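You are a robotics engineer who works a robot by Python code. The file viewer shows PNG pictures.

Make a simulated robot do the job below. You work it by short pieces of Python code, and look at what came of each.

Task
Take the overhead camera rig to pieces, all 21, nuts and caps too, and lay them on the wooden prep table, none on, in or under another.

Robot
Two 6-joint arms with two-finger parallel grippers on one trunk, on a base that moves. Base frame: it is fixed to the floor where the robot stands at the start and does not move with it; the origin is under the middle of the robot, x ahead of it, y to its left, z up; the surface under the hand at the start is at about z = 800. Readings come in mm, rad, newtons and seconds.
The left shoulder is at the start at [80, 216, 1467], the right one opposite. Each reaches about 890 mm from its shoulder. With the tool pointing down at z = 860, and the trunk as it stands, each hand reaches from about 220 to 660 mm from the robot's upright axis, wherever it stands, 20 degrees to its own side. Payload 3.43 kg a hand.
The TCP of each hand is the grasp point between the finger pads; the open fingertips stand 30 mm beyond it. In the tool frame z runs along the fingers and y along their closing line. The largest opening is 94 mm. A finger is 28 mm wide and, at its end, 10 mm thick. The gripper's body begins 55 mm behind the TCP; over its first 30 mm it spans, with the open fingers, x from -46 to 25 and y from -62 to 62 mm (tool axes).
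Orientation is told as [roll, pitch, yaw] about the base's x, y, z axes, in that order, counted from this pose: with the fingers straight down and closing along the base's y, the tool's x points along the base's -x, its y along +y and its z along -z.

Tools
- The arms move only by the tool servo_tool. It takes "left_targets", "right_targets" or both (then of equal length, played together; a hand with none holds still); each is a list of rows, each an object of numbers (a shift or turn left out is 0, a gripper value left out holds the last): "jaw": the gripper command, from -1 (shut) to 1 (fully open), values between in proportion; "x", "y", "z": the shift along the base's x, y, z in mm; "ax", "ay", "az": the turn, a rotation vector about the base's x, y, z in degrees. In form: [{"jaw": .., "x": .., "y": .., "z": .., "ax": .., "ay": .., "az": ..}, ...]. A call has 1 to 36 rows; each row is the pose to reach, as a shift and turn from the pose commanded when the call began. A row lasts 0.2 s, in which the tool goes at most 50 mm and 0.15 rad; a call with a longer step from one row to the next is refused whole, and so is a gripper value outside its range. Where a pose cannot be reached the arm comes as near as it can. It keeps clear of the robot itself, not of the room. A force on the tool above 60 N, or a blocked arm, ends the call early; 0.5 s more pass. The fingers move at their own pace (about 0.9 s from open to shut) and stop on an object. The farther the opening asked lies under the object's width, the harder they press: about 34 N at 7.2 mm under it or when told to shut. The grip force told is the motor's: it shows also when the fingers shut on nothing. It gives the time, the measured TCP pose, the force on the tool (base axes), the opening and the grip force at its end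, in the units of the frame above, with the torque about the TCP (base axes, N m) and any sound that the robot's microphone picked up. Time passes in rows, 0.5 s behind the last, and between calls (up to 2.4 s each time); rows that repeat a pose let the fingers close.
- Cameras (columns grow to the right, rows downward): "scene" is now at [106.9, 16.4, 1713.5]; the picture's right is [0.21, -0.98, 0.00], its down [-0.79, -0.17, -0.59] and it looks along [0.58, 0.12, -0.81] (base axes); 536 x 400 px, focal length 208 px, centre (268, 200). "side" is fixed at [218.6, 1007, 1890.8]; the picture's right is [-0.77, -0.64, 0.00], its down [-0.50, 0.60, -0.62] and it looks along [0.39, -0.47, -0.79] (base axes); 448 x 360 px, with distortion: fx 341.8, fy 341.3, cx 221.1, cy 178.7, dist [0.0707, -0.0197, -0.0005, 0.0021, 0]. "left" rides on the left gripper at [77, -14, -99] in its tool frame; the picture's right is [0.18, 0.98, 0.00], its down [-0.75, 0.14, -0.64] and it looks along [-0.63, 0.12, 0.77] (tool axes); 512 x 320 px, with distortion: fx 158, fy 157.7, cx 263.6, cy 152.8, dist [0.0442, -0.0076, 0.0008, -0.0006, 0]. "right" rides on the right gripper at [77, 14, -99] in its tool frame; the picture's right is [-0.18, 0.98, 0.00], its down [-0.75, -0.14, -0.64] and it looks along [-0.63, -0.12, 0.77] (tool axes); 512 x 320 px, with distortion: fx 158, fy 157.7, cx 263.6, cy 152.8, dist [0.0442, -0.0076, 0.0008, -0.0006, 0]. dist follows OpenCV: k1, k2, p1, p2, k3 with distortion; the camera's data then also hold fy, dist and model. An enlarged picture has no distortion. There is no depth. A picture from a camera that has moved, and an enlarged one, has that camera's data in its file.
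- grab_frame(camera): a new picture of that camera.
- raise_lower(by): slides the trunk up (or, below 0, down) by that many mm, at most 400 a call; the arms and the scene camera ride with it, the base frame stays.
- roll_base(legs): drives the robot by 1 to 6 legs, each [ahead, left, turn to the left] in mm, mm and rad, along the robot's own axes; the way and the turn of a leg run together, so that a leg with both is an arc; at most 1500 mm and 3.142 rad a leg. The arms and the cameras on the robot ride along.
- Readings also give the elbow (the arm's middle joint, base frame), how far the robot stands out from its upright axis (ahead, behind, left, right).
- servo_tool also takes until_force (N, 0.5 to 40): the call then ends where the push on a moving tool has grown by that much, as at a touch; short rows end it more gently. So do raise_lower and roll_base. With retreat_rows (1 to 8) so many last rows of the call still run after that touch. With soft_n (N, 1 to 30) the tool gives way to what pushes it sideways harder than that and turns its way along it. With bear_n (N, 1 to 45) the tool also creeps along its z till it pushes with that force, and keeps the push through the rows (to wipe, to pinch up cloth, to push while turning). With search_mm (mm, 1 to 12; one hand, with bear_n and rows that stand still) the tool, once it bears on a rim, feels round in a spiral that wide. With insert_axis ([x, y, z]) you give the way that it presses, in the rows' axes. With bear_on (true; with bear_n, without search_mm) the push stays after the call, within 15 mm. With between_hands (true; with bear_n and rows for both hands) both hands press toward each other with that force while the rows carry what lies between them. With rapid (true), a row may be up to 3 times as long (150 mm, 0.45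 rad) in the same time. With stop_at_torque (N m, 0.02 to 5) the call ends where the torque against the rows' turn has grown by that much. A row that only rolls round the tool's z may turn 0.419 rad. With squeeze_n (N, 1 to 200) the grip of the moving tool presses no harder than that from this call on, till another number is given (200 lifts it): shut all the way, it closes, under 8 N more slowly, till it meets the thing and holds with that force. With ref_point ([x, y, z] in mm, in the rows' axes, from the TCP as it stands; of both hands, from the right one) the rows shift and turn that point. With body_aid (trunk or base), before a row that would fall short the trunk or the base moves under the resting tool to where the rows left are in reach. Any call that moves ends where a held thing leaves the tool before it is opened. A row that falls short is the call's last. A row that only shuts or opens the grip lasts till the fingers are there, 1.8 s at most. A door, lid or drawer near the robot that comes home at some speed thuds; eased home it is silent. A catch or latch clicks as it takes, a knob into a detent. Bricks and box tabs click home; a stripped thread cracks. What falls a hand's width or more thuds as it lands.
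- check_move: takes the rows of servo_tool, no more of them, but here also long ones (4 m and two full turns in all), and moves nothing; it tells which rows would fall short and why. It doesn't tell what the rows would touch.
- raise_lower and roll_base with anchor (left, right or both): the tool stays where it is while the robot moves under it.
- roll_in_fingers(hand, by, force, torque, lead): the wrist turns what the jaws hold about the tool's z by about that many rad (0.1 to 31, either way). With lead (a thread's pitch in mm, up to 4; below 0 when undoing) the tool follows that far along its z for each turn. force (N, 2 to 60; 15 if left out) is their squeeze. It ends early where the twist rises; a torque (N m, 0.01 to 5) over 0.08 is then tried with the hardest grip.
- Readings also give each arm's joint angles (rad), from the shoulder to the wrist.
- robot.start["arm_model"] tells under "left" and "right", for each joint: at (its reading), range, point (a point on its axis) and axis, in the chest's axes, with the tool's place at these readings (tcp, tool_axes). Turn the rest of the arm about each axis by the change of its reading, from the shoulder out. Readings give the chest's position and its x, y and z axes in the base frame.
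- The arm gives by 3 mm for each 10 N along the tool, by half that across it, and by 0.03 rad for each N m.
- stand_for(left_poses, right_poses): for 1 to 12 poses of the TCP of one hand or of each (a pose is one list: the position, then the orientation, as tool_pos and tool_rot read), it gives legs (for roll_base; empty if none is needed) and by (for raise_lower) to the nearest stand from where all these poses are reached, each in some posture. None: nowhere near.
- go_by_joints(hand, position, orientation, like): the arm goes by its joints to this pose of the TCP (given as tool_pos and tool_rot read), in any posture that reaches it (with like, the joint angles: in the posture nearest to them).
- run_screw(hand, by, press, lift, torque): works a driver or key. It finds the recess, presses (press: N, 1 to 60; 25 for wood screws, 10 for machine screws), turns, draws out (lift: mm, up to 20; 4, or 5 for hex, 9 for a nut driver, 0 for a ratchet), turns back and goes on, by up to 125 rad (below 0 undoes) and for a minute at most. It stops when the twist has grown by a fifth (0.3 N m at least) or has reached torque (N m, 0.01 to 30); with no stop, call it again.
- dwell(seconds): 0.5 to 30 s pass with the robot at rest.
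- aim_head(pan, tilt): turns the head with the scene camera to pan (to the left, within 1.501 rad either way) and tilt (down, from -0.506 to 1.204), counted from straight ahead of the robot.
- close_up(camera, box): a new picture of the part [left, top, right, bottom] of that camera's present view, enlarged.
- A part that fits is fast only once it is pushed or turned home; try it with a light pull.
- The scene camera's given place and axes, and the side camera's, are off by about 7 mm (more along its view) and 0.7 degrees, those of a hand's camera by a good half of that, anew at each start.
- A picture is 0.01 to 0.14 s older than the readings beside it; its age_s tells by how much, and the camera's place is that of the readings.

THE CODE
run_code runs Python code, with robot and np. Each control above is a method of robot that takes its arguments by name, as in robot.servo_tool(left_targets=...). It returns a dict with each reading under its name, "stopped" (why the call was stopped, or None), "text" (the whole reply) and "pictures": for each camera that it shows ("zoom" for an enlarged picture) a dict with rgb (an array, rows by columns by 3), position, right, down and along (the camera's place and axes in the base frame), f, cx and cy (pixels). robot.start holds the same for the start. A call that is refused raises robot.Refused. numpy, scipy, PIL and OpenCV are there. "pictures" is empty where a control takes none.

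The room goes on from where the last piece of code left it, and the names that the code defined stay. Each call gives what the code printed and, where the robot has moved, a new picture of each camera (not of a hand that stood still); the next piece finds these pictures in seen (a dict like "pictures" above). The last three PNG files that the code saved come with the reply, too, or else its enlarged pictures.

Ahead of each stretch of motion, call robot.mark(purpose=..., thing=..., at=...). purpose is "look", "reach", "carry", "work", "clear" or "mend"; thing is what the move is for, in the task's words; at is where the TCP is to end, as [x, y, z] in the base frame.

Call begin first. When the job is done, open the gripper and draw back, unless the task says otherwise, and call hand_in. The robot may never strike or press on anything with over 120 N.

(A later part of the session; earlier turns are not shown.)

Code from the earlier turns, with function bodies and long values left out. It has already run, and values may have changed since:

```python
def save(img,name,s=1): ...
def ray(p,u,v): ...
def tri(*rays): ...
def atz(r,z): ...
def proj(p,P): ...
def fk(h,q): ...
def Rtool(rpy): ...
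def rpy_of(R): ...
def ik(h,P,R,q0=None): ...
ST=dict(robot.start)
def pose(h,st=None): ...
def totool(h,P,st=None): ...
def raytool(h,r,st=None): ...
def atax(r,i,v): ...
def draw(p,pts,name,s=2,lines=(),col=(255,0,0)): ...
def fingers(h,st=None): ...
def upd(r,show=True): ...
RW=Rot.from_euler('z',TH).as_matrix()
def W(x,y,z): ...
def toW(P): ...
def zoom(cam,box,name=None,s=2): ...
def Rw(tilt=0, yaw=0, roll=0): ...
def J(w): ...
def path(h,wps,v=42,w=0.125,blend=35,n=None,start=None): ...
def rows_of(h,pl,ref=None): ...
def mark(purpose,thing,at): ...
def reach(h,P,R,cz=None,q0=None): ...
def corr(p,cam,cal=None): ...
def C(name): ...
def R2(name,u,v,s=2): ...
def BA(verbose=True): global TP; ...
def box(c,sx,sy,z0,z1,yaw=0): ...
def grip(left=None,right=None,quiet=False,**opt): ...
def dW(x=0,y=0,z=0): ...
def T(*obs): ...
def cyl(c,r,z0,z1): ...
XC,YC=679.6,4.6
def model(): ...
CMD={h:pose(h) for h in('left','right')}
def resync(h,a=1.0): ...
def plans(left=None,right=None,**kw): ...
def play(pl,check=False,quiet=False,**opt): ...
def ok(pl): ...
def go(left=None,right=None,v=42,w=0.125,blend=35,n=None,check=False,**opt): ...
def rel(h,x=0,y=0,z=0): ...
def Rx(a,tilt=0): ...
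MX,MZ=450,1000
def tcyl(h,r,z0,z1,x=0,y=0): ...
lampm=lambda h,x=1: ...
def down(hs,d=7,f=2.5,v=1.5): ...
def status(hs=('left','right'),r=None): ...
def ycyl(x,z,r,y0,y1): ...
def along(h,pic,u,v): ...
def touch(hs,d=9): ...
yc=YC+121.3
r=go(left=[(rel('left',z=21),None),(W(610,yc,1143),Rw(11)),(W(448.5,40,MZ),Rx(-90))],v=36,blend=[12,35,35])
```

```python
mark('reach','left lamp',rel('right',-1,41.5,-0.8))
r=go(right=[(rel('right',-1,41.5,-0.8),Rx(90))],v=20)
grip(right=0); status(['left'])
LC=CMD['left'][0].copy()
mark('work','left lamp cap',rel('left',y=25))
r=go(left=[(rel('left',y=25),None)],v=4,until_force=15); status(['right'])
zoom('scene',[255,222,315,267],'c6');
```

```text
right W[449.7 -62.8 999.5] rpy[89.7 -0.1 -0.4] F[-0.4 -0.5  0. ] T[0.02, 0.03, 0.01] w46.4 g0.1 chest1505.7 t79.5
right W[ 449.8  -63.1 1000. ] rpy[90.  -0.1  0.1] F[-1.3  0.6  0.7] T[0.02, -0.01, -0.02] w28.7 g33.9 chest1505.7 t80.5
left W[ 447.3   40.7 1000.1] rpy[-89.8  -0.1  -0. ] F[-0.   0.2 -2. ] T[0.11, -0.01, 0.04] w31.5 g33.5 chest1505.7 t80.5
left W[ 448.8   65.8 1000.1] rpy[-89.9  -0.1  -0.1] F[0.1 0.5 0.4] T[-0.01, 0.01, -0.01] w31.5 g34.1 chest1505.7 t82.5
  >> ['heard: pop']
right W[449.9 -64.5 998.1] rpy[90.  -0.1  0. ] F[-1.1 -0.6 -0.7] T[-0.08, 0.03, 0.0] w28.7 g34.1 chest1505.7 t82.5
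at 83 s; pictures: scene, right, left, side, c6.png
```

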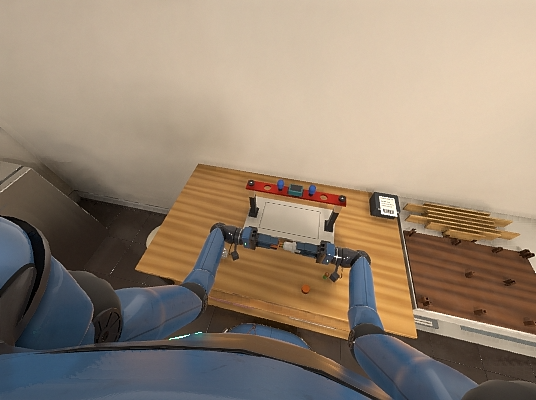

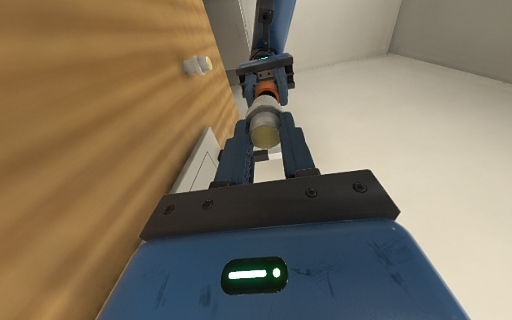

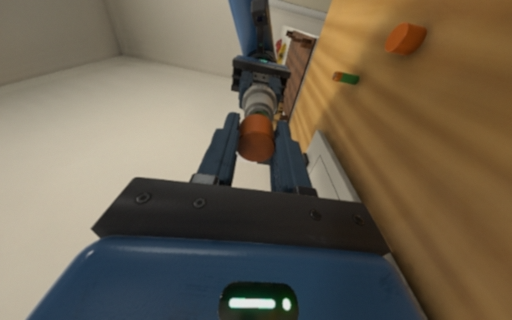

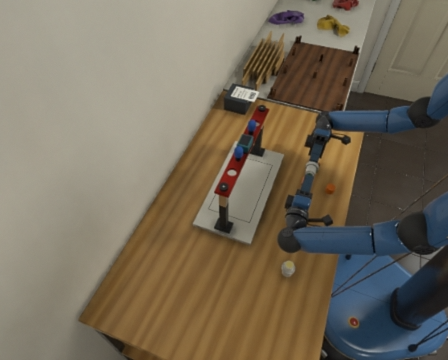

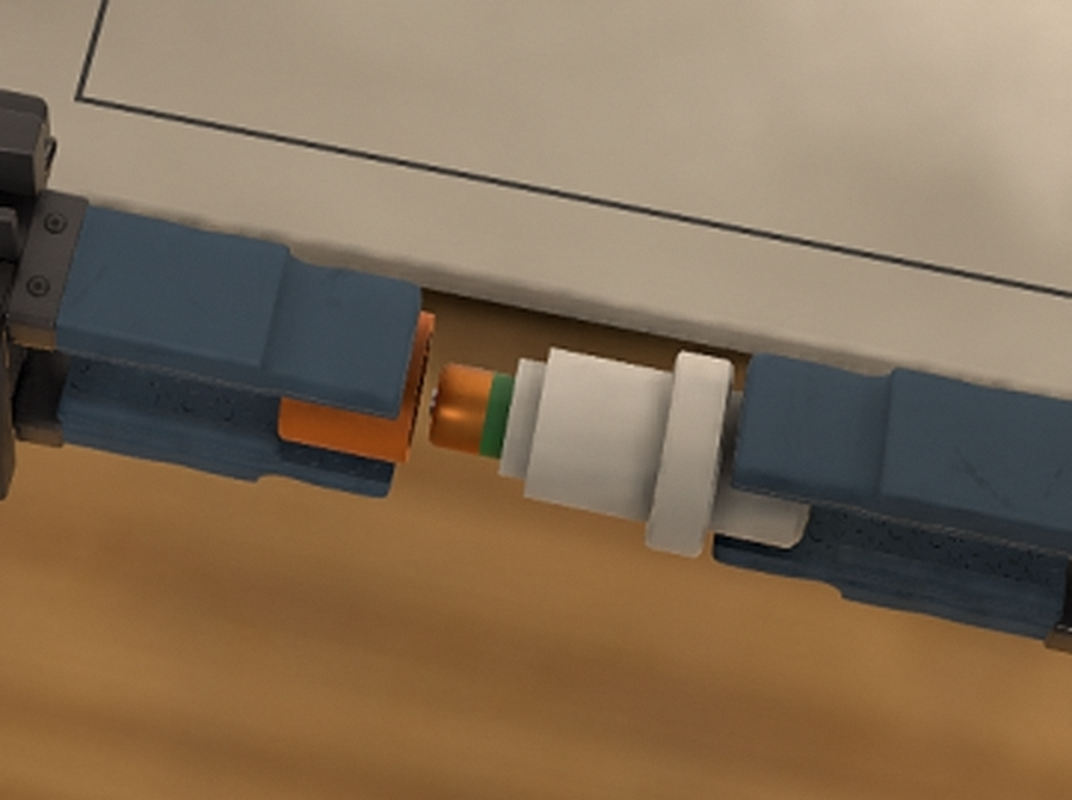

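```python
print(along('left','c6',420,390),along('right','c6',508,418),along('right','c6',435,405))
print(toW(atz(R2('c6',508,418),999)),toW(atz(R2('c6',435,405),998)))
mark('carry','left lamp cap',W(358,120,833))
r=go(left=[(rel('left',y=25),None),(W(358,120,885),Rw(0)),(W(358,120,836.5),None)],blend=[12,25,0])
assert touch(['left'])
mark('clear','left lamp cap',W(358,120,885))
grip(left=44,quiet=True)
mark('reach','left lamp battery',W(448.5,46,998))
r=go(left=[(W(358,120,885),None),(W(448.5,90,998.3),Rx(-90),34),(W(448.5,46.5,998.3),None)],blend=[22,14,0])
zoom('scene',[255,222,315,267],'c6');zoom('left',[190,60,340,160],'l8');
```

```text
(33.0, array([0.3, 0.3])) (77.7, array([0.9, 0.9])) (93.6, array([1.1, 1.1]))
[447.5  13.2 999. ] [447.5  29.1 998. ]
left W[360.  119.9 838.4] rpy[-0.1 -0.1  0.3] F[ 0.3 -0.2 -0.2] T[0.02, -0.02, 0.01] w31.5 g34.1 chest1505.7 t86.2
left W[358.6 120.4 832.8] rpy[-0.1  0.   0.3] F[0.5 0.2 0.5] T[0.03, 0.01, 0.02] w31.5 g33.9 chest1505.6 t87.7
  >> ["stopped in row 5 (left hand): the force on the tool changed by as much as was asked; the commanded pose now lies on the row's line, as far along as the tool got"]
left W[445.7  46.  997.4] rpy[-89.9  -0.2  -0. ] F[0.2 0.6 1. ] T[0.0, 0.0, 0.01] w34.5 g0.1 chest1505.7 t92.4
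at 92 s; pictures: scene, left, side, c6.png, l8.png
```

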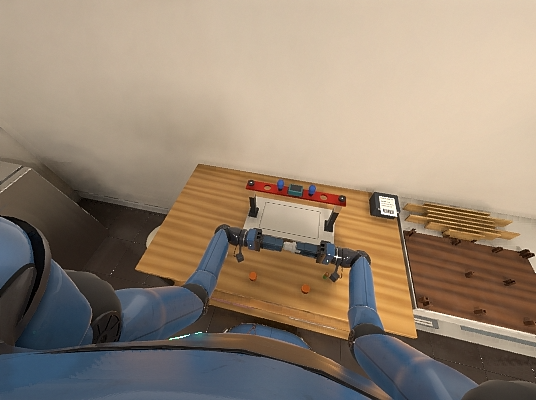

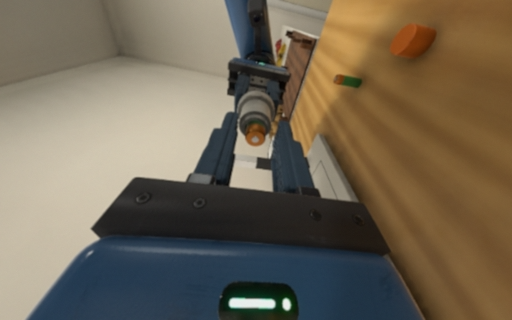

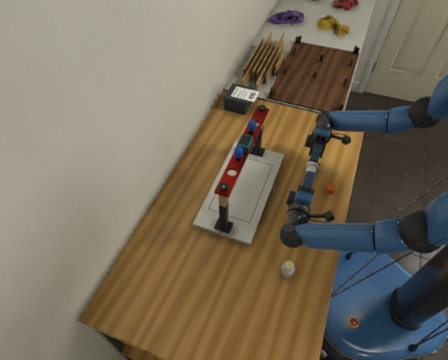

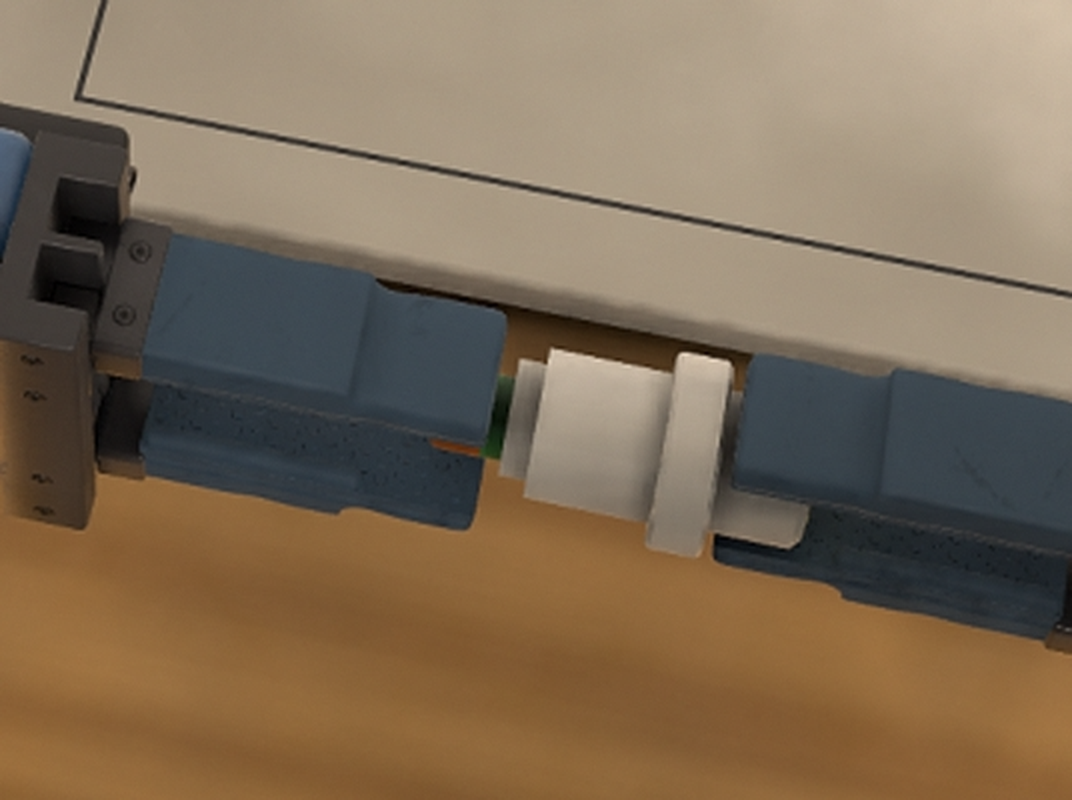

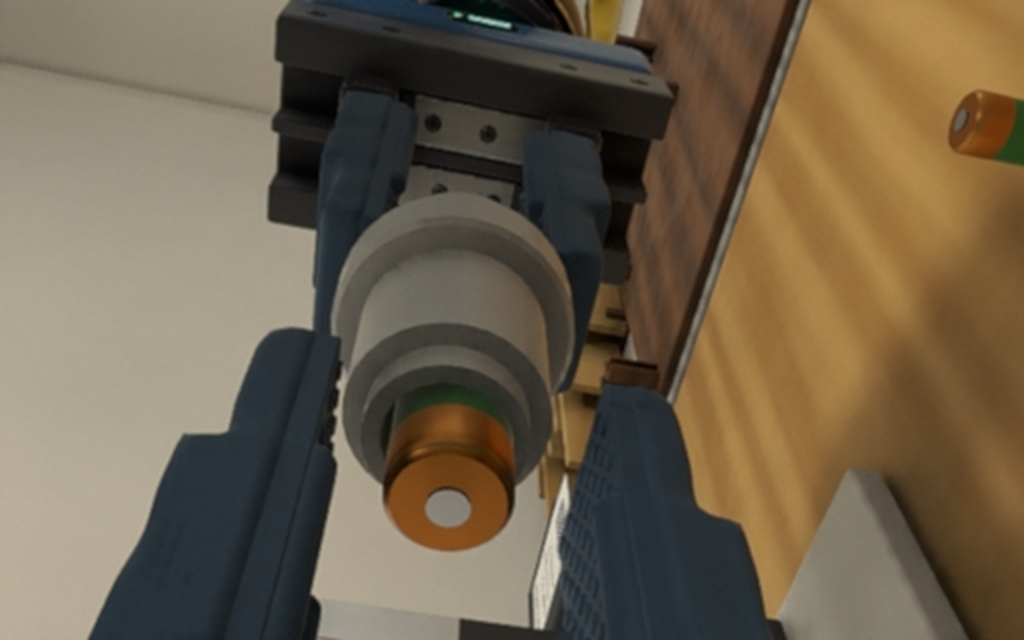

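```python
grip(left=0)
mark('work','left lamp battery',rel('left',y=50))
r=go(left=[(rel('left',y=50),None)],v=10)
assert not r['stopped'] and 14<ST['left_gripper_width']<19
zoom('scene',[250,220,310,265],'c6')
mark('carry','left lamp and its battery',W(430,200,867))
r=go(left=[(W(428,200,925),Rw(0)),(W(428,200,871),None)],right=[(W(430,-275,945),Rw(0)),(W(430,-275,881),None)],blend=25)
print(touch(['left','right']))
zoom('right',[190,50,340,150],'r8');zoom('left',[190,50,340,150],'l8');
```

```text
left W[446.3  46.4 997.3] rpy[-89.9  -0.2  -0. ] F[ 0.4 -0.1  1.5] T[-0.03, -0.01, -0.02] w16.4 g34.2 chest1505.7 t93.1
left W[447.3  97.2 995.5] rpy[-89.9  -0.2  -0. ] F[ 0.2 -0.2  0.4] T[0.01, 0.01, -0.02] w16.4 g34.0 chest1505.7 t94.9
left W[428.6 200.6 870.1] rpy[0.  0.2 0. ] F[0.9 0.1 0.1] T[0.0, 0.01, 0.0] w16.4 g33.8 chest1505.7 t98.5
right W[ 430.9 -276.2  878.4] rpy[-0.2  0.3 -0. ] F[ 0.2  0.  -0.5] T[0.03, 0.02, -0.01] w28.7 g33.8 chest1505.7 t98.5
left W[428.4 201.3 867.9] rpy[-0.1  0.2  0. ] F[-0.7 -0.3  0.4] T[0.0, -0.03, -0.01] w16.4 g33.9 chest1505.6 t99.8
right W[ 429.7 -276.4  876.5] rpy[-0.2  0.4 -0. ] F[-0.7  0.3  1.4] T[-0.0, -0.01, 0.01] w28.7 g33.9 chest1505.6 t99.8
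  >> ["stopped in row 4 (right hand): the force on the tool changed by as much as was asked; the commanded pose now lies on the row's line, as far along as the tool got"]
left W[428.9 198.4 865.8] rpy[-0.1  0.1  0. ] F[-0.4 -0.3 -0.2] T[-0.02, -0.03, -0.02] w16.4 g34.1 chest1505.7 t100.9
  >> ["stopped in row 3 (left hand): the force on the tool changed by as much as was asked; the commanded pose now lies on the row's line, as far along as the tool got"]
True
at 101 s; pictures: scene, right, left, side, c6.png, r8.png, l8.png
```

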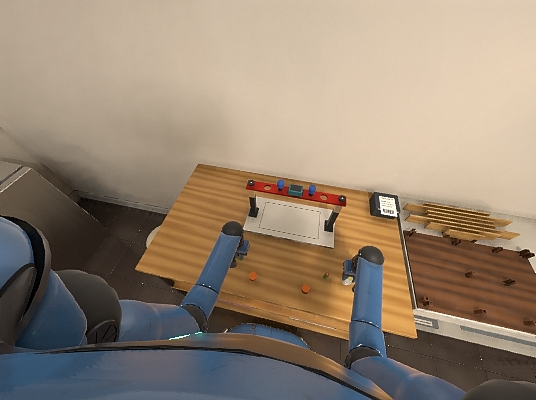

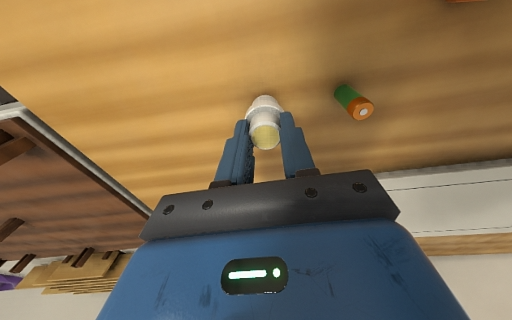

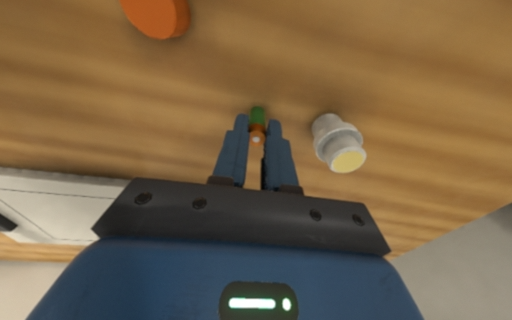

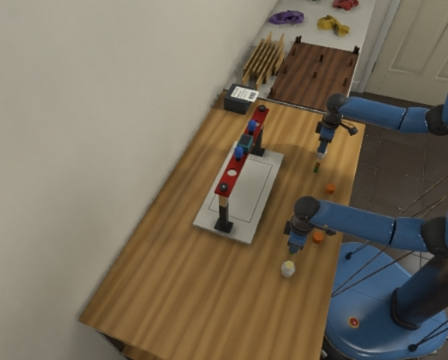

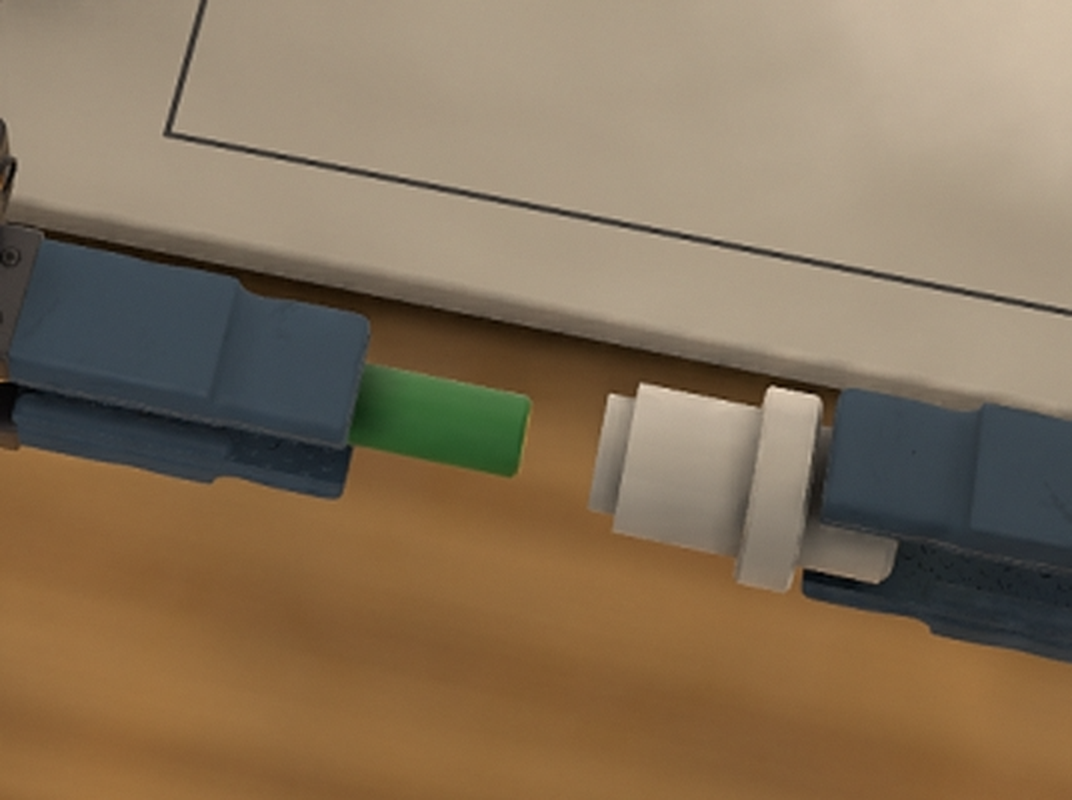

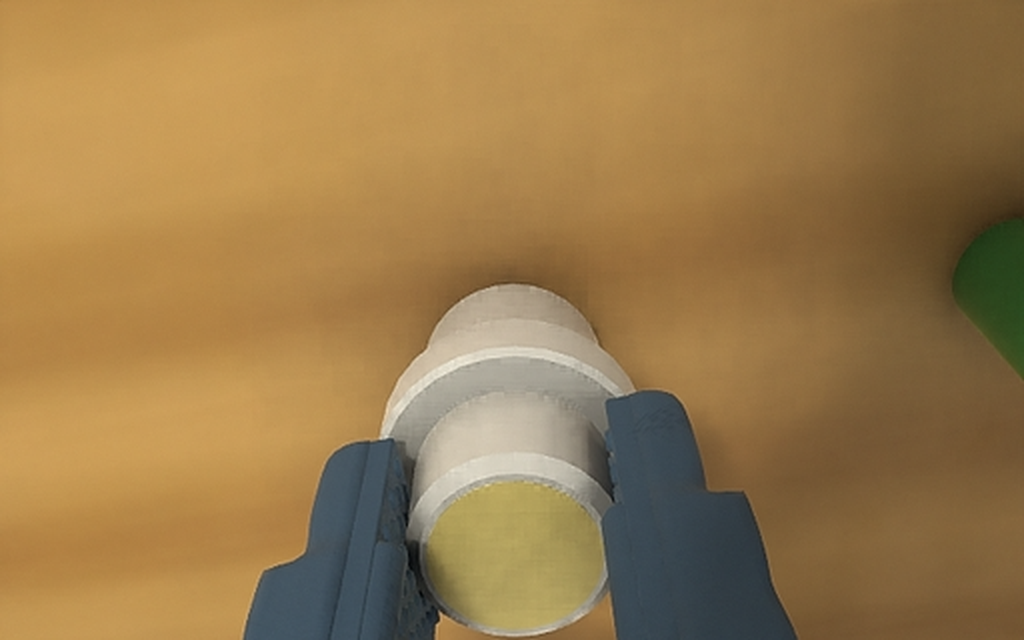

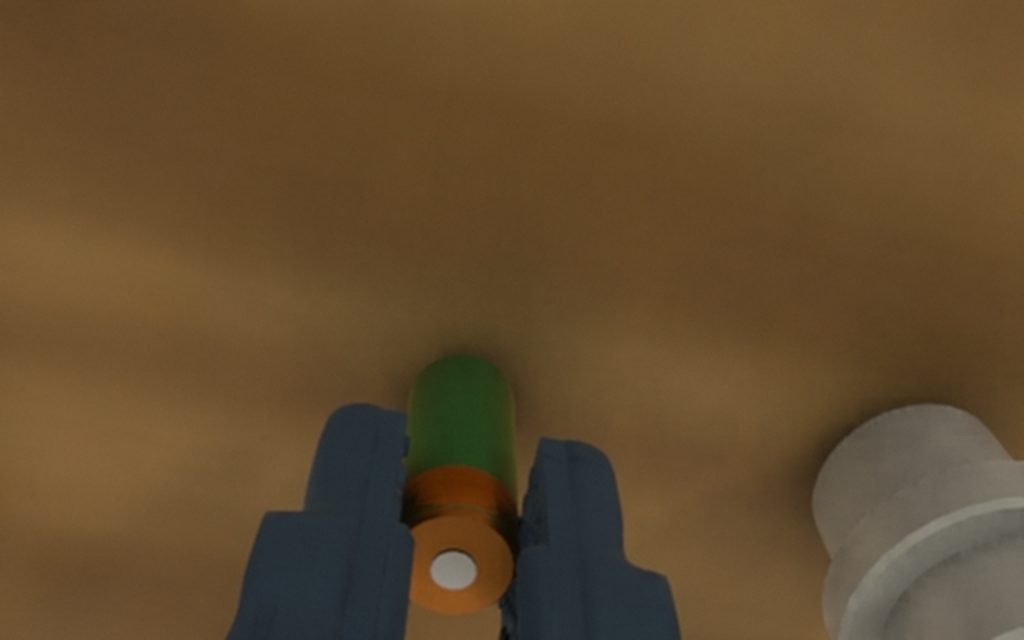

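```python
mark('clear','left lamp and its battery',W(430,200,915))
grip(left=32,right=44,quiet=True)
yc=YC-65.7
mark('reach','right microphone',W(XC,yc,1099))
r=go(right=[(W(430,-275.5,930),None),(W(615,yc,1110),Rw(13),41),(W(XC,yc,1099.5),Rw(0))],
     left=[(W(428.5,200,925),None),(W(MX,100,MZ),Rx(-90),36)],blend=[20,20,0])
zoom('right',[160,50,370,190],'r8');draw(C('r8'),[],'r8.png',lines=tcyl('right',13.5,12.5,33.5))
```

```text
left W[ 448.6  102.4 1001.1] rpy[-90.   -0.2   0.1] F[-0.3  0.6 -0.5] T[-0.01, 0.01, 0.02] w36.7 g0.1 chest1505.6 t105.4
right W[ 680.1  -59.6 1100.7] rpy[-0.2 -0.2 -0.3] F[-0.2 -0.   0.3] T[0.02, -0.01, 0.02] w40.9 g0.0 chest1505.6 t105.4
at 105 s; pictures: scene, right, left, side, r8.png
```

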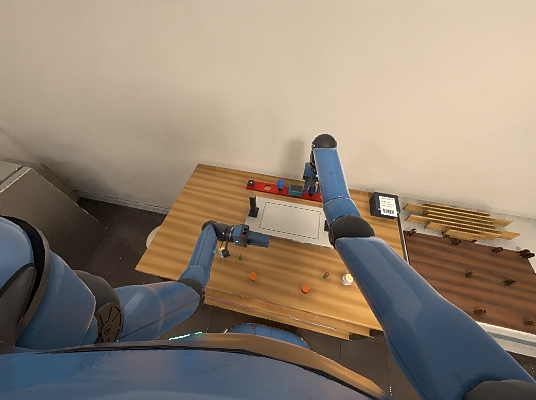

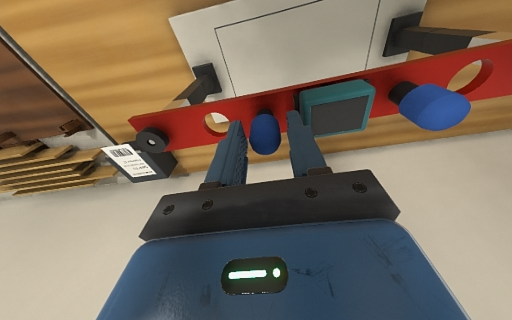

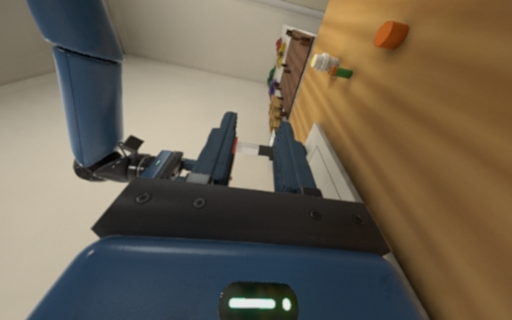

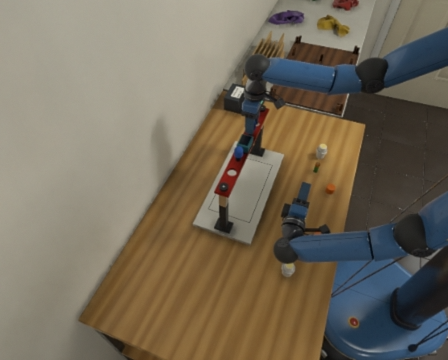

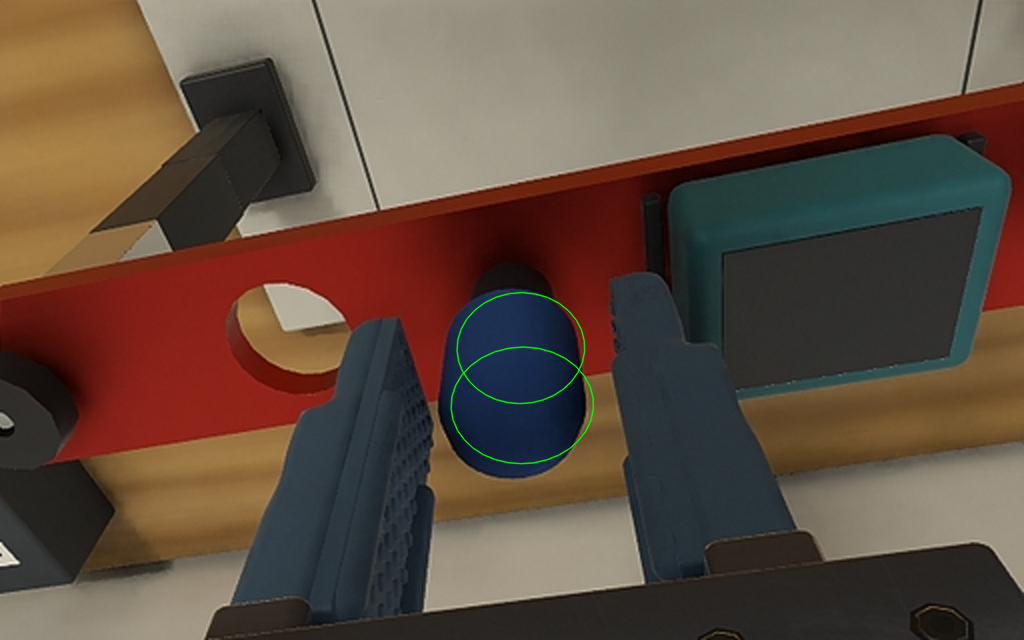

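```python
grip(right=0)
mark('work','right microphone',rel('right',z=26))
r=go(right=[(rel('right',z=26),None)],v=4,until_force=12)
zoom('right',[160,50,370,190],'r8');zoom('side',[225,95,290,160],'c7')
```

```text
right W[ 680.2  -59.7 1100.4] rpy[-0.2 -0.2 -0.3] F[-0.5  1.2  0.6] T[-0.01, 0.01, 0.01] w26.9 g34.2 chest1505.7 t106.1
right W[ 682.   -59.6 1126.7] rpy[-0.2 -0.2 -0.3] F[-0.2  0.6  0.3] T[0.01, -0.0, 0.03] w26.9 g34.4 chest1505.7 t108.1
at 108 s; pictures: scene, right, side, r8.png, c7.png
```

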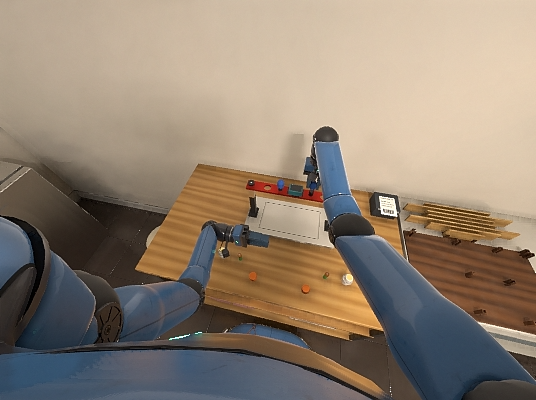

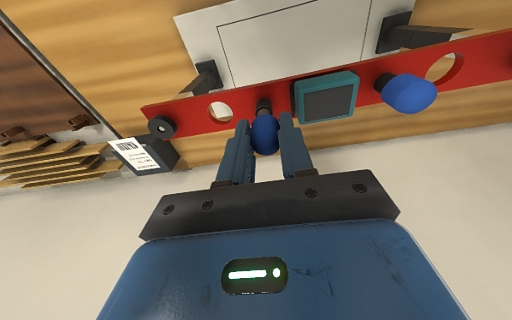

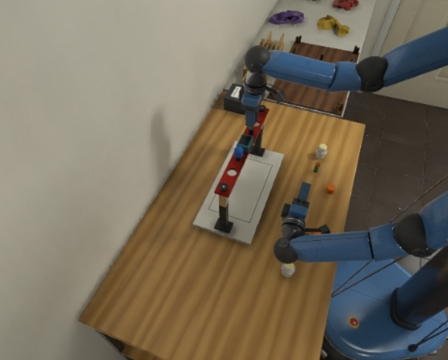

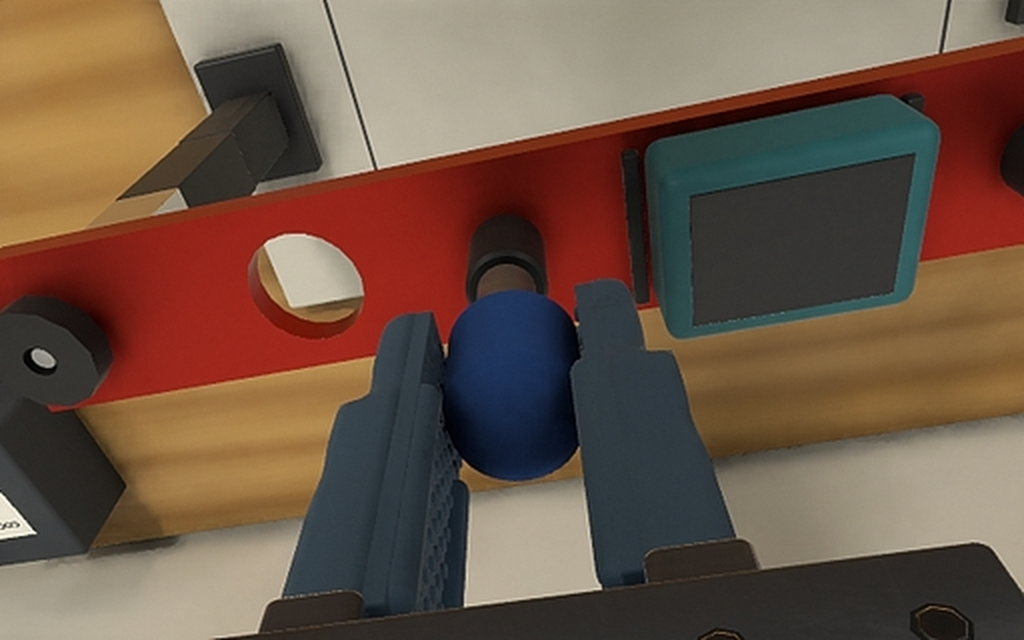

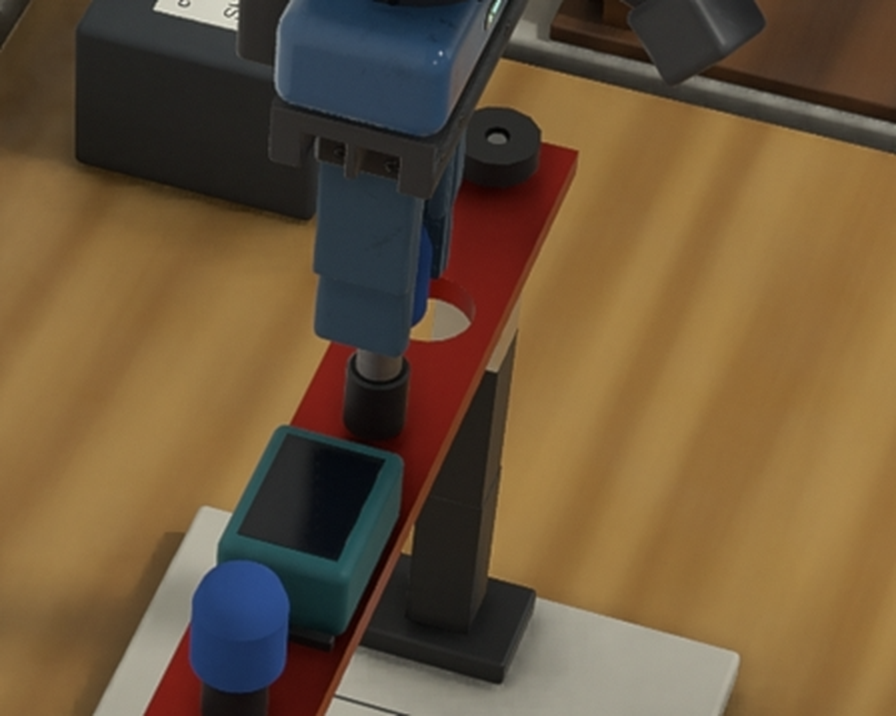

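```python
yl=YC+65.7; yr=YC-65.7
mark('carry','right windscreen',W(360,-190,834))
r=go(right=[(rel('right',z=14),None),(W(600,-80,1132),Rw(12)),(W(360,-190,960),Rw(0)),(W(360,-190,837.5),None)],
     left=[(W(590,yl,1110),Rw(13),41),(W(635,yl,1106),Rw(7),41),(W(XC+0.8,yl,1099.5),Rw(0))],blend=[8,35,45,0])
assert touch(['right'])
zoom('left',[100,50,310,190],'l8');draw(C('l8'),[],'l8.png',lines=tcyl('left',13.5,12.5,33.5))
zoom('scene',[295,175,335,205],'c6');zoom('left',[0,30,130,130],'l9')
```

```text
left W[ 680.5   69.6 1102.1] rpy[ 0.3 -0.1 -0.4] F[-0.1 -0.2  0.5] T[-0.01, 0.01, -0.02] w41.6 g0.0 chest1505.6 t112.0
right W[ 361.  -189.1  839.9] rpy[-0.1 -0.3 -0. ] F[ 0.5  0.3 -0.1] T[0.0, 0.0, 0.02] w26.9 g33.5 chest1505.6 t112.0
right W[ 362.2 -189.9  832.2] rpy[-0.1 -0.2 -0. ] F[0.1 0.5 1.4] T[-0.01, 0.01, 0.01] w26.9 g33.9 chest1505.4 t113.8
  >> ["stopped in row 6 (right hand): the force on the tool changed by as much as was asked; the commanded pose now lies on the row's line, as far along as the tool got"]
at 114 s; pictures: scene, right, left, side, l8.png, c6.png, l9.png
```

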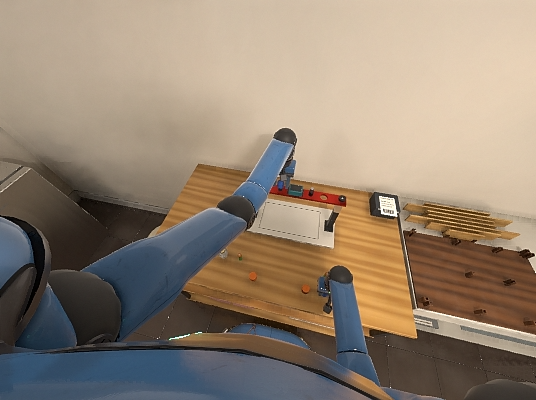

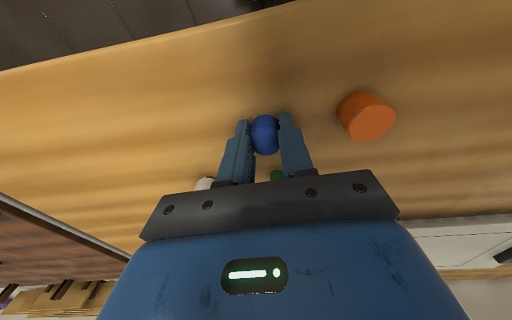

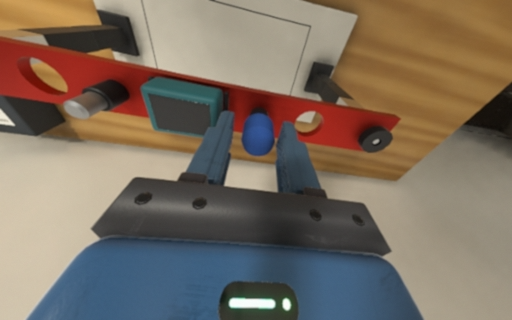

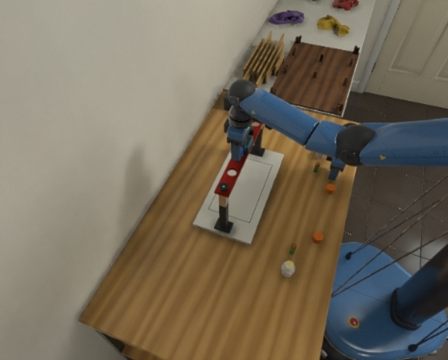

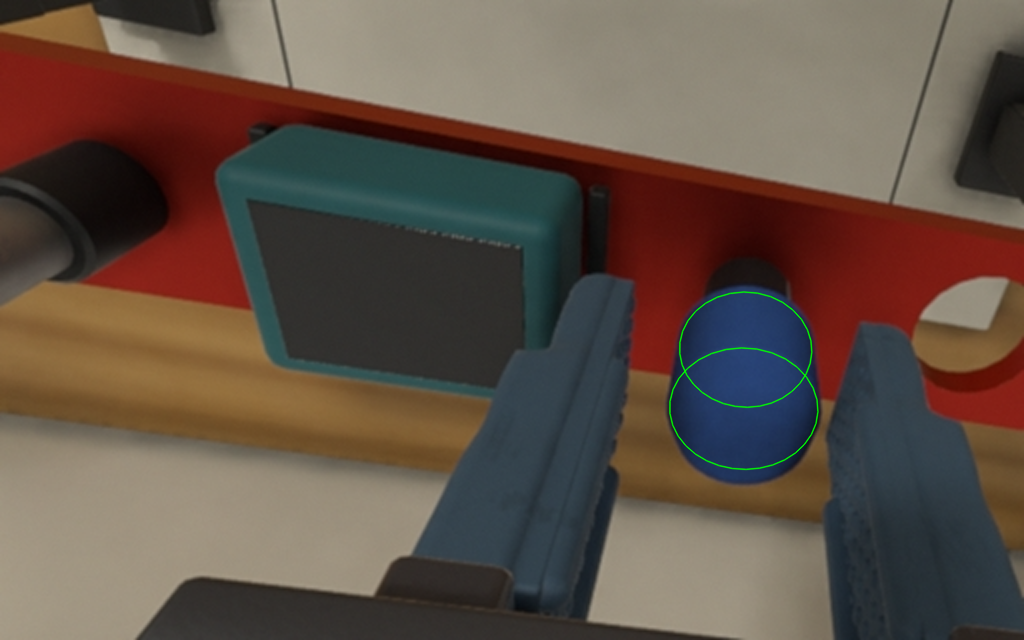

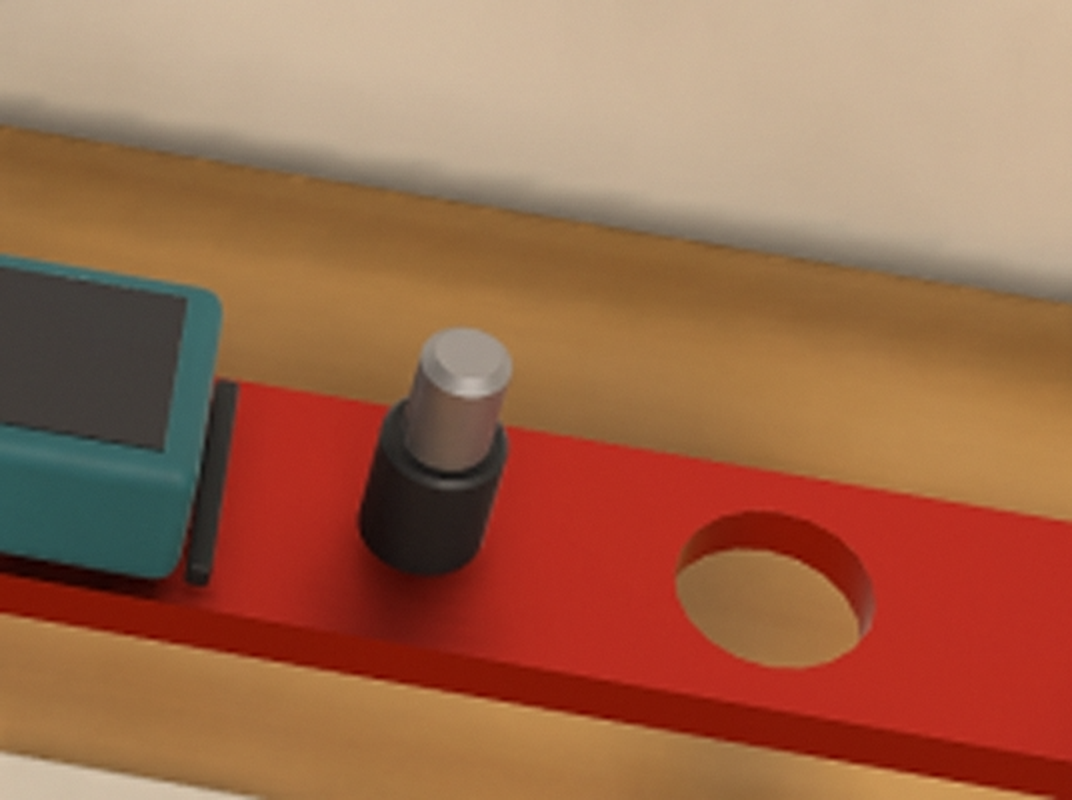

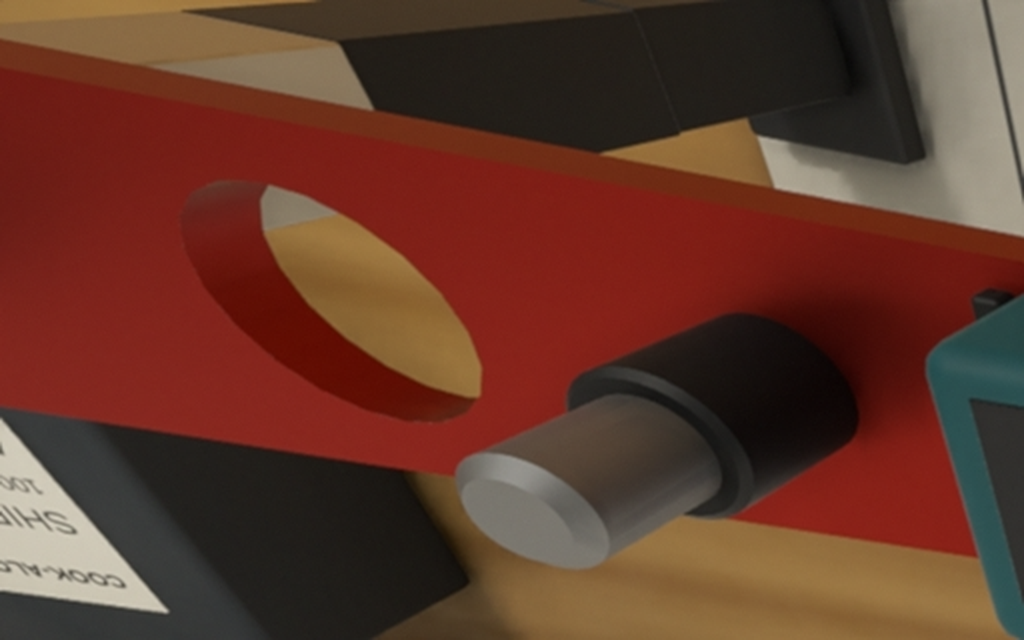

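```python
print('mic top',T(('c6',467,355),('l9',524,520)))
mark('work','left windscreen',rel('left',z=26))
grip(left=0,right=40)
r=go(left=[(rel('left',z=27),None)],right=[(rel('right',z=27),None)],v=5,until_force=12)
assert not r['stopped']
zoom('left',[160,50,370,190],'l8');zoom('side',[215,115,275,175],'c7')
```

```text
mic top (array([ 679. ,  -61.1, 1087.8]), array([0.4, 0.4]))
left W[ 682.5   69.6 1101.3] rpy[ 0.2 -0.2 -0.4] F[ 0.5  0.3 -0.1] T[-0.03, -0.03, -0.02] w26.7 g33.5 chest1505.5 t114.5
right W[ 360.6 -191.6  830.4] rpy[-0.1 -0.3 -0. ] F[ 0.1  0.3 -0.4] T[-0.01, -0.02, 0.0] w39.7 g0.0 chest1505.5 t114.5
left W[ 680.6   69.  1128.7] rpy[ 0.2 -0.2 -0.4] F[ 0.3  0.7 -1.2] T[-0.02, -0.03, 0.0] w26.7 g33.4 chest1505.5 t116.5
right W[ 359.8 -190.4  858.7] rpy[-0.1 -0.3 -0. ] F[0.6 0.3 1. ] T[-0.03, -0.03, 0.0] w39.7 g0.0 chest1505.5 t116.5
at 117 s; pictures: scene, right, left, side, l8.png, c7.png
```

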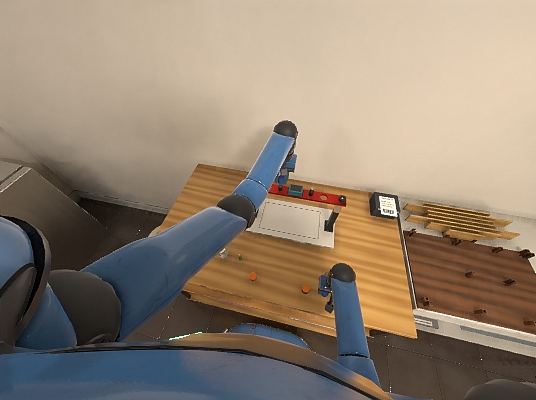

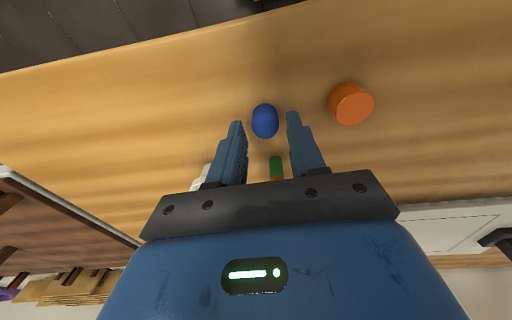

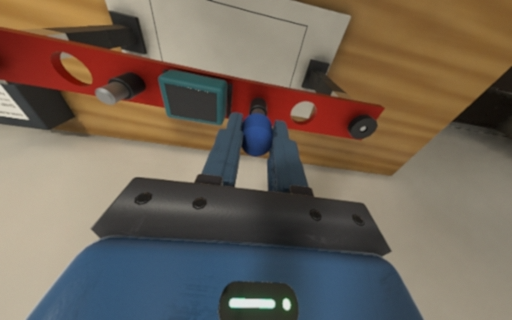

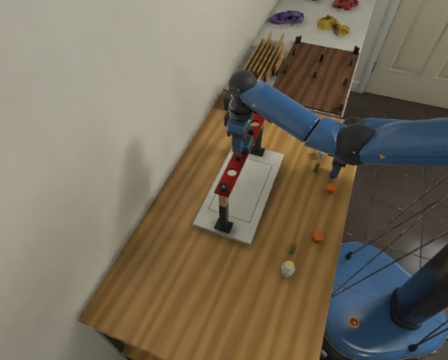

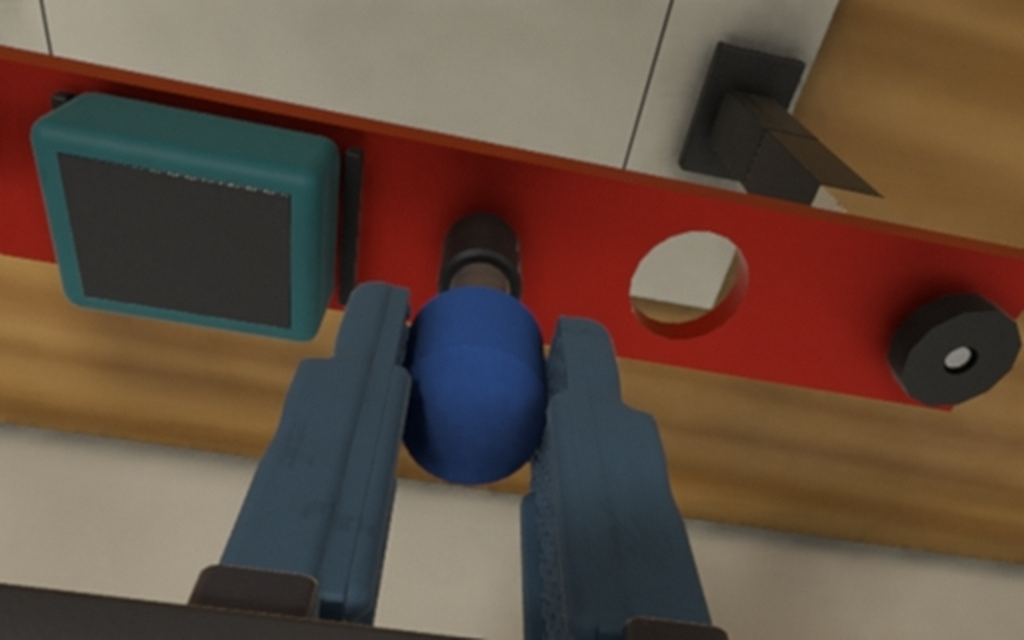

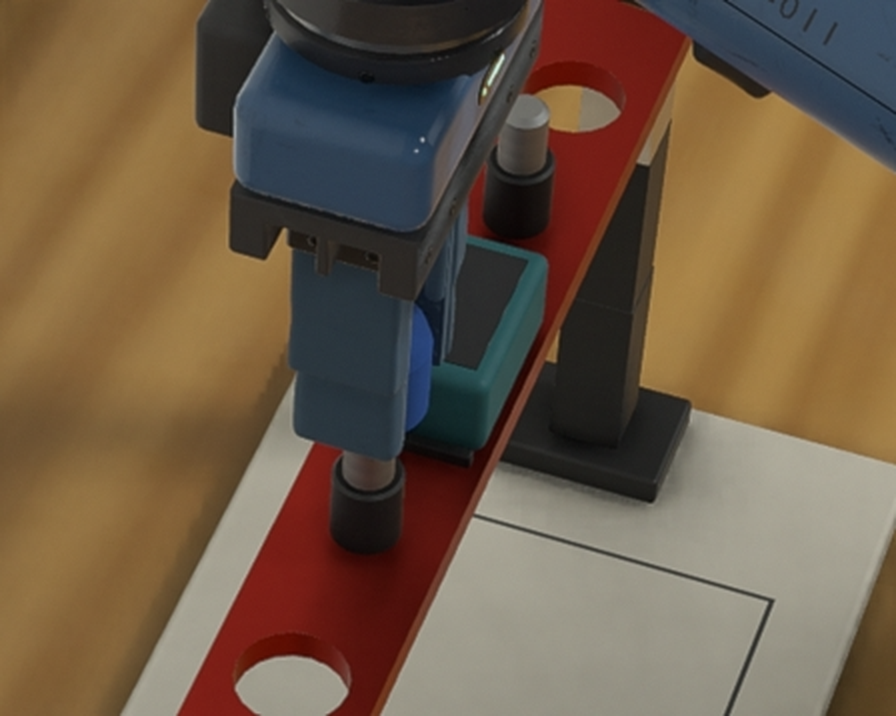

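```python
def jpath(h,wps,**kw):
    pl=path(h,wps,start=CMD[h],**kw); q=np.array(ST[h+'_joint angles']); out=[]
    for P,R,_ in pl:
        q,e=ik(h,toW(P)-[0,0,ST['chest position'][2]],RW.T@R,q); out.append(np.r_[q,e])
    out=np.array(out); print('max step',np.round(np.abs(np.diff(out,axis=0)).max(0),2).tolist(),'end',np.round(out[-1],2).tolist())
wr=[(W(362,-190,925),None),(W(595,yr,1060),Rw(90),34),(W(622,yr,1060),None)]
jpath('right',wr,blend=[25,12,0])
mark('carry','left windscreen',W(358,200,834))
r=go(left=[(rel('left',z=12),None),(W(600,90,1132),Rw(12)),(W(358,200,960),Rw(0)),(W(358,200,837.5),None)],right=wr,blend=[12,30,45,0])
assert touch(['left'])
zoom('right',[160,50,370,190],'r8');draw(C('r8'),[],'r8.png',lines=cyl((XC,yr),10,1043,1066)+cyl((XC,yr),7.5,1066,1086))
```

```text
max step [0.04, 0.06, 0.0, 0.12, 0.36, 0.12, 0.35, 0.0] end [-0.43, 0.07, 0.0, 1.34, -1.9, -0.46, 1.94, 0.0]
left W[359.7 200.7 836.6] rpy[ 0.1 -0.3 -0.2] F[0.4 0.6 0.5] T[-0.01, -0.02, 0.0] w26.7 g33.8 chest1505.5 t120.5
right W[ 620.4  -61.9 1059.5] rpy[-43.5 -89.8  43.6] F[-0.5  0.1  0.5] T[0.02, 0.02, 0.0] w33.5 g0.1 chest1505.5 t120.5
left W[358.9 199.4 834.3] rpy[ 0.1 -0.2 -0.2] F[-0.5 -0.3  0.6] T[-0.03, 0.02, 0.01] w26.7 g34.2 chest1505.5 t122.0
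  >> ["stopped in row 5 (left hand): the force on the tool changed by as much as was asked; the commanded pose now lies on the row's line, as far along as the tool got"]
at 122 s; pictures: scene, right, left, side, r8.png
```

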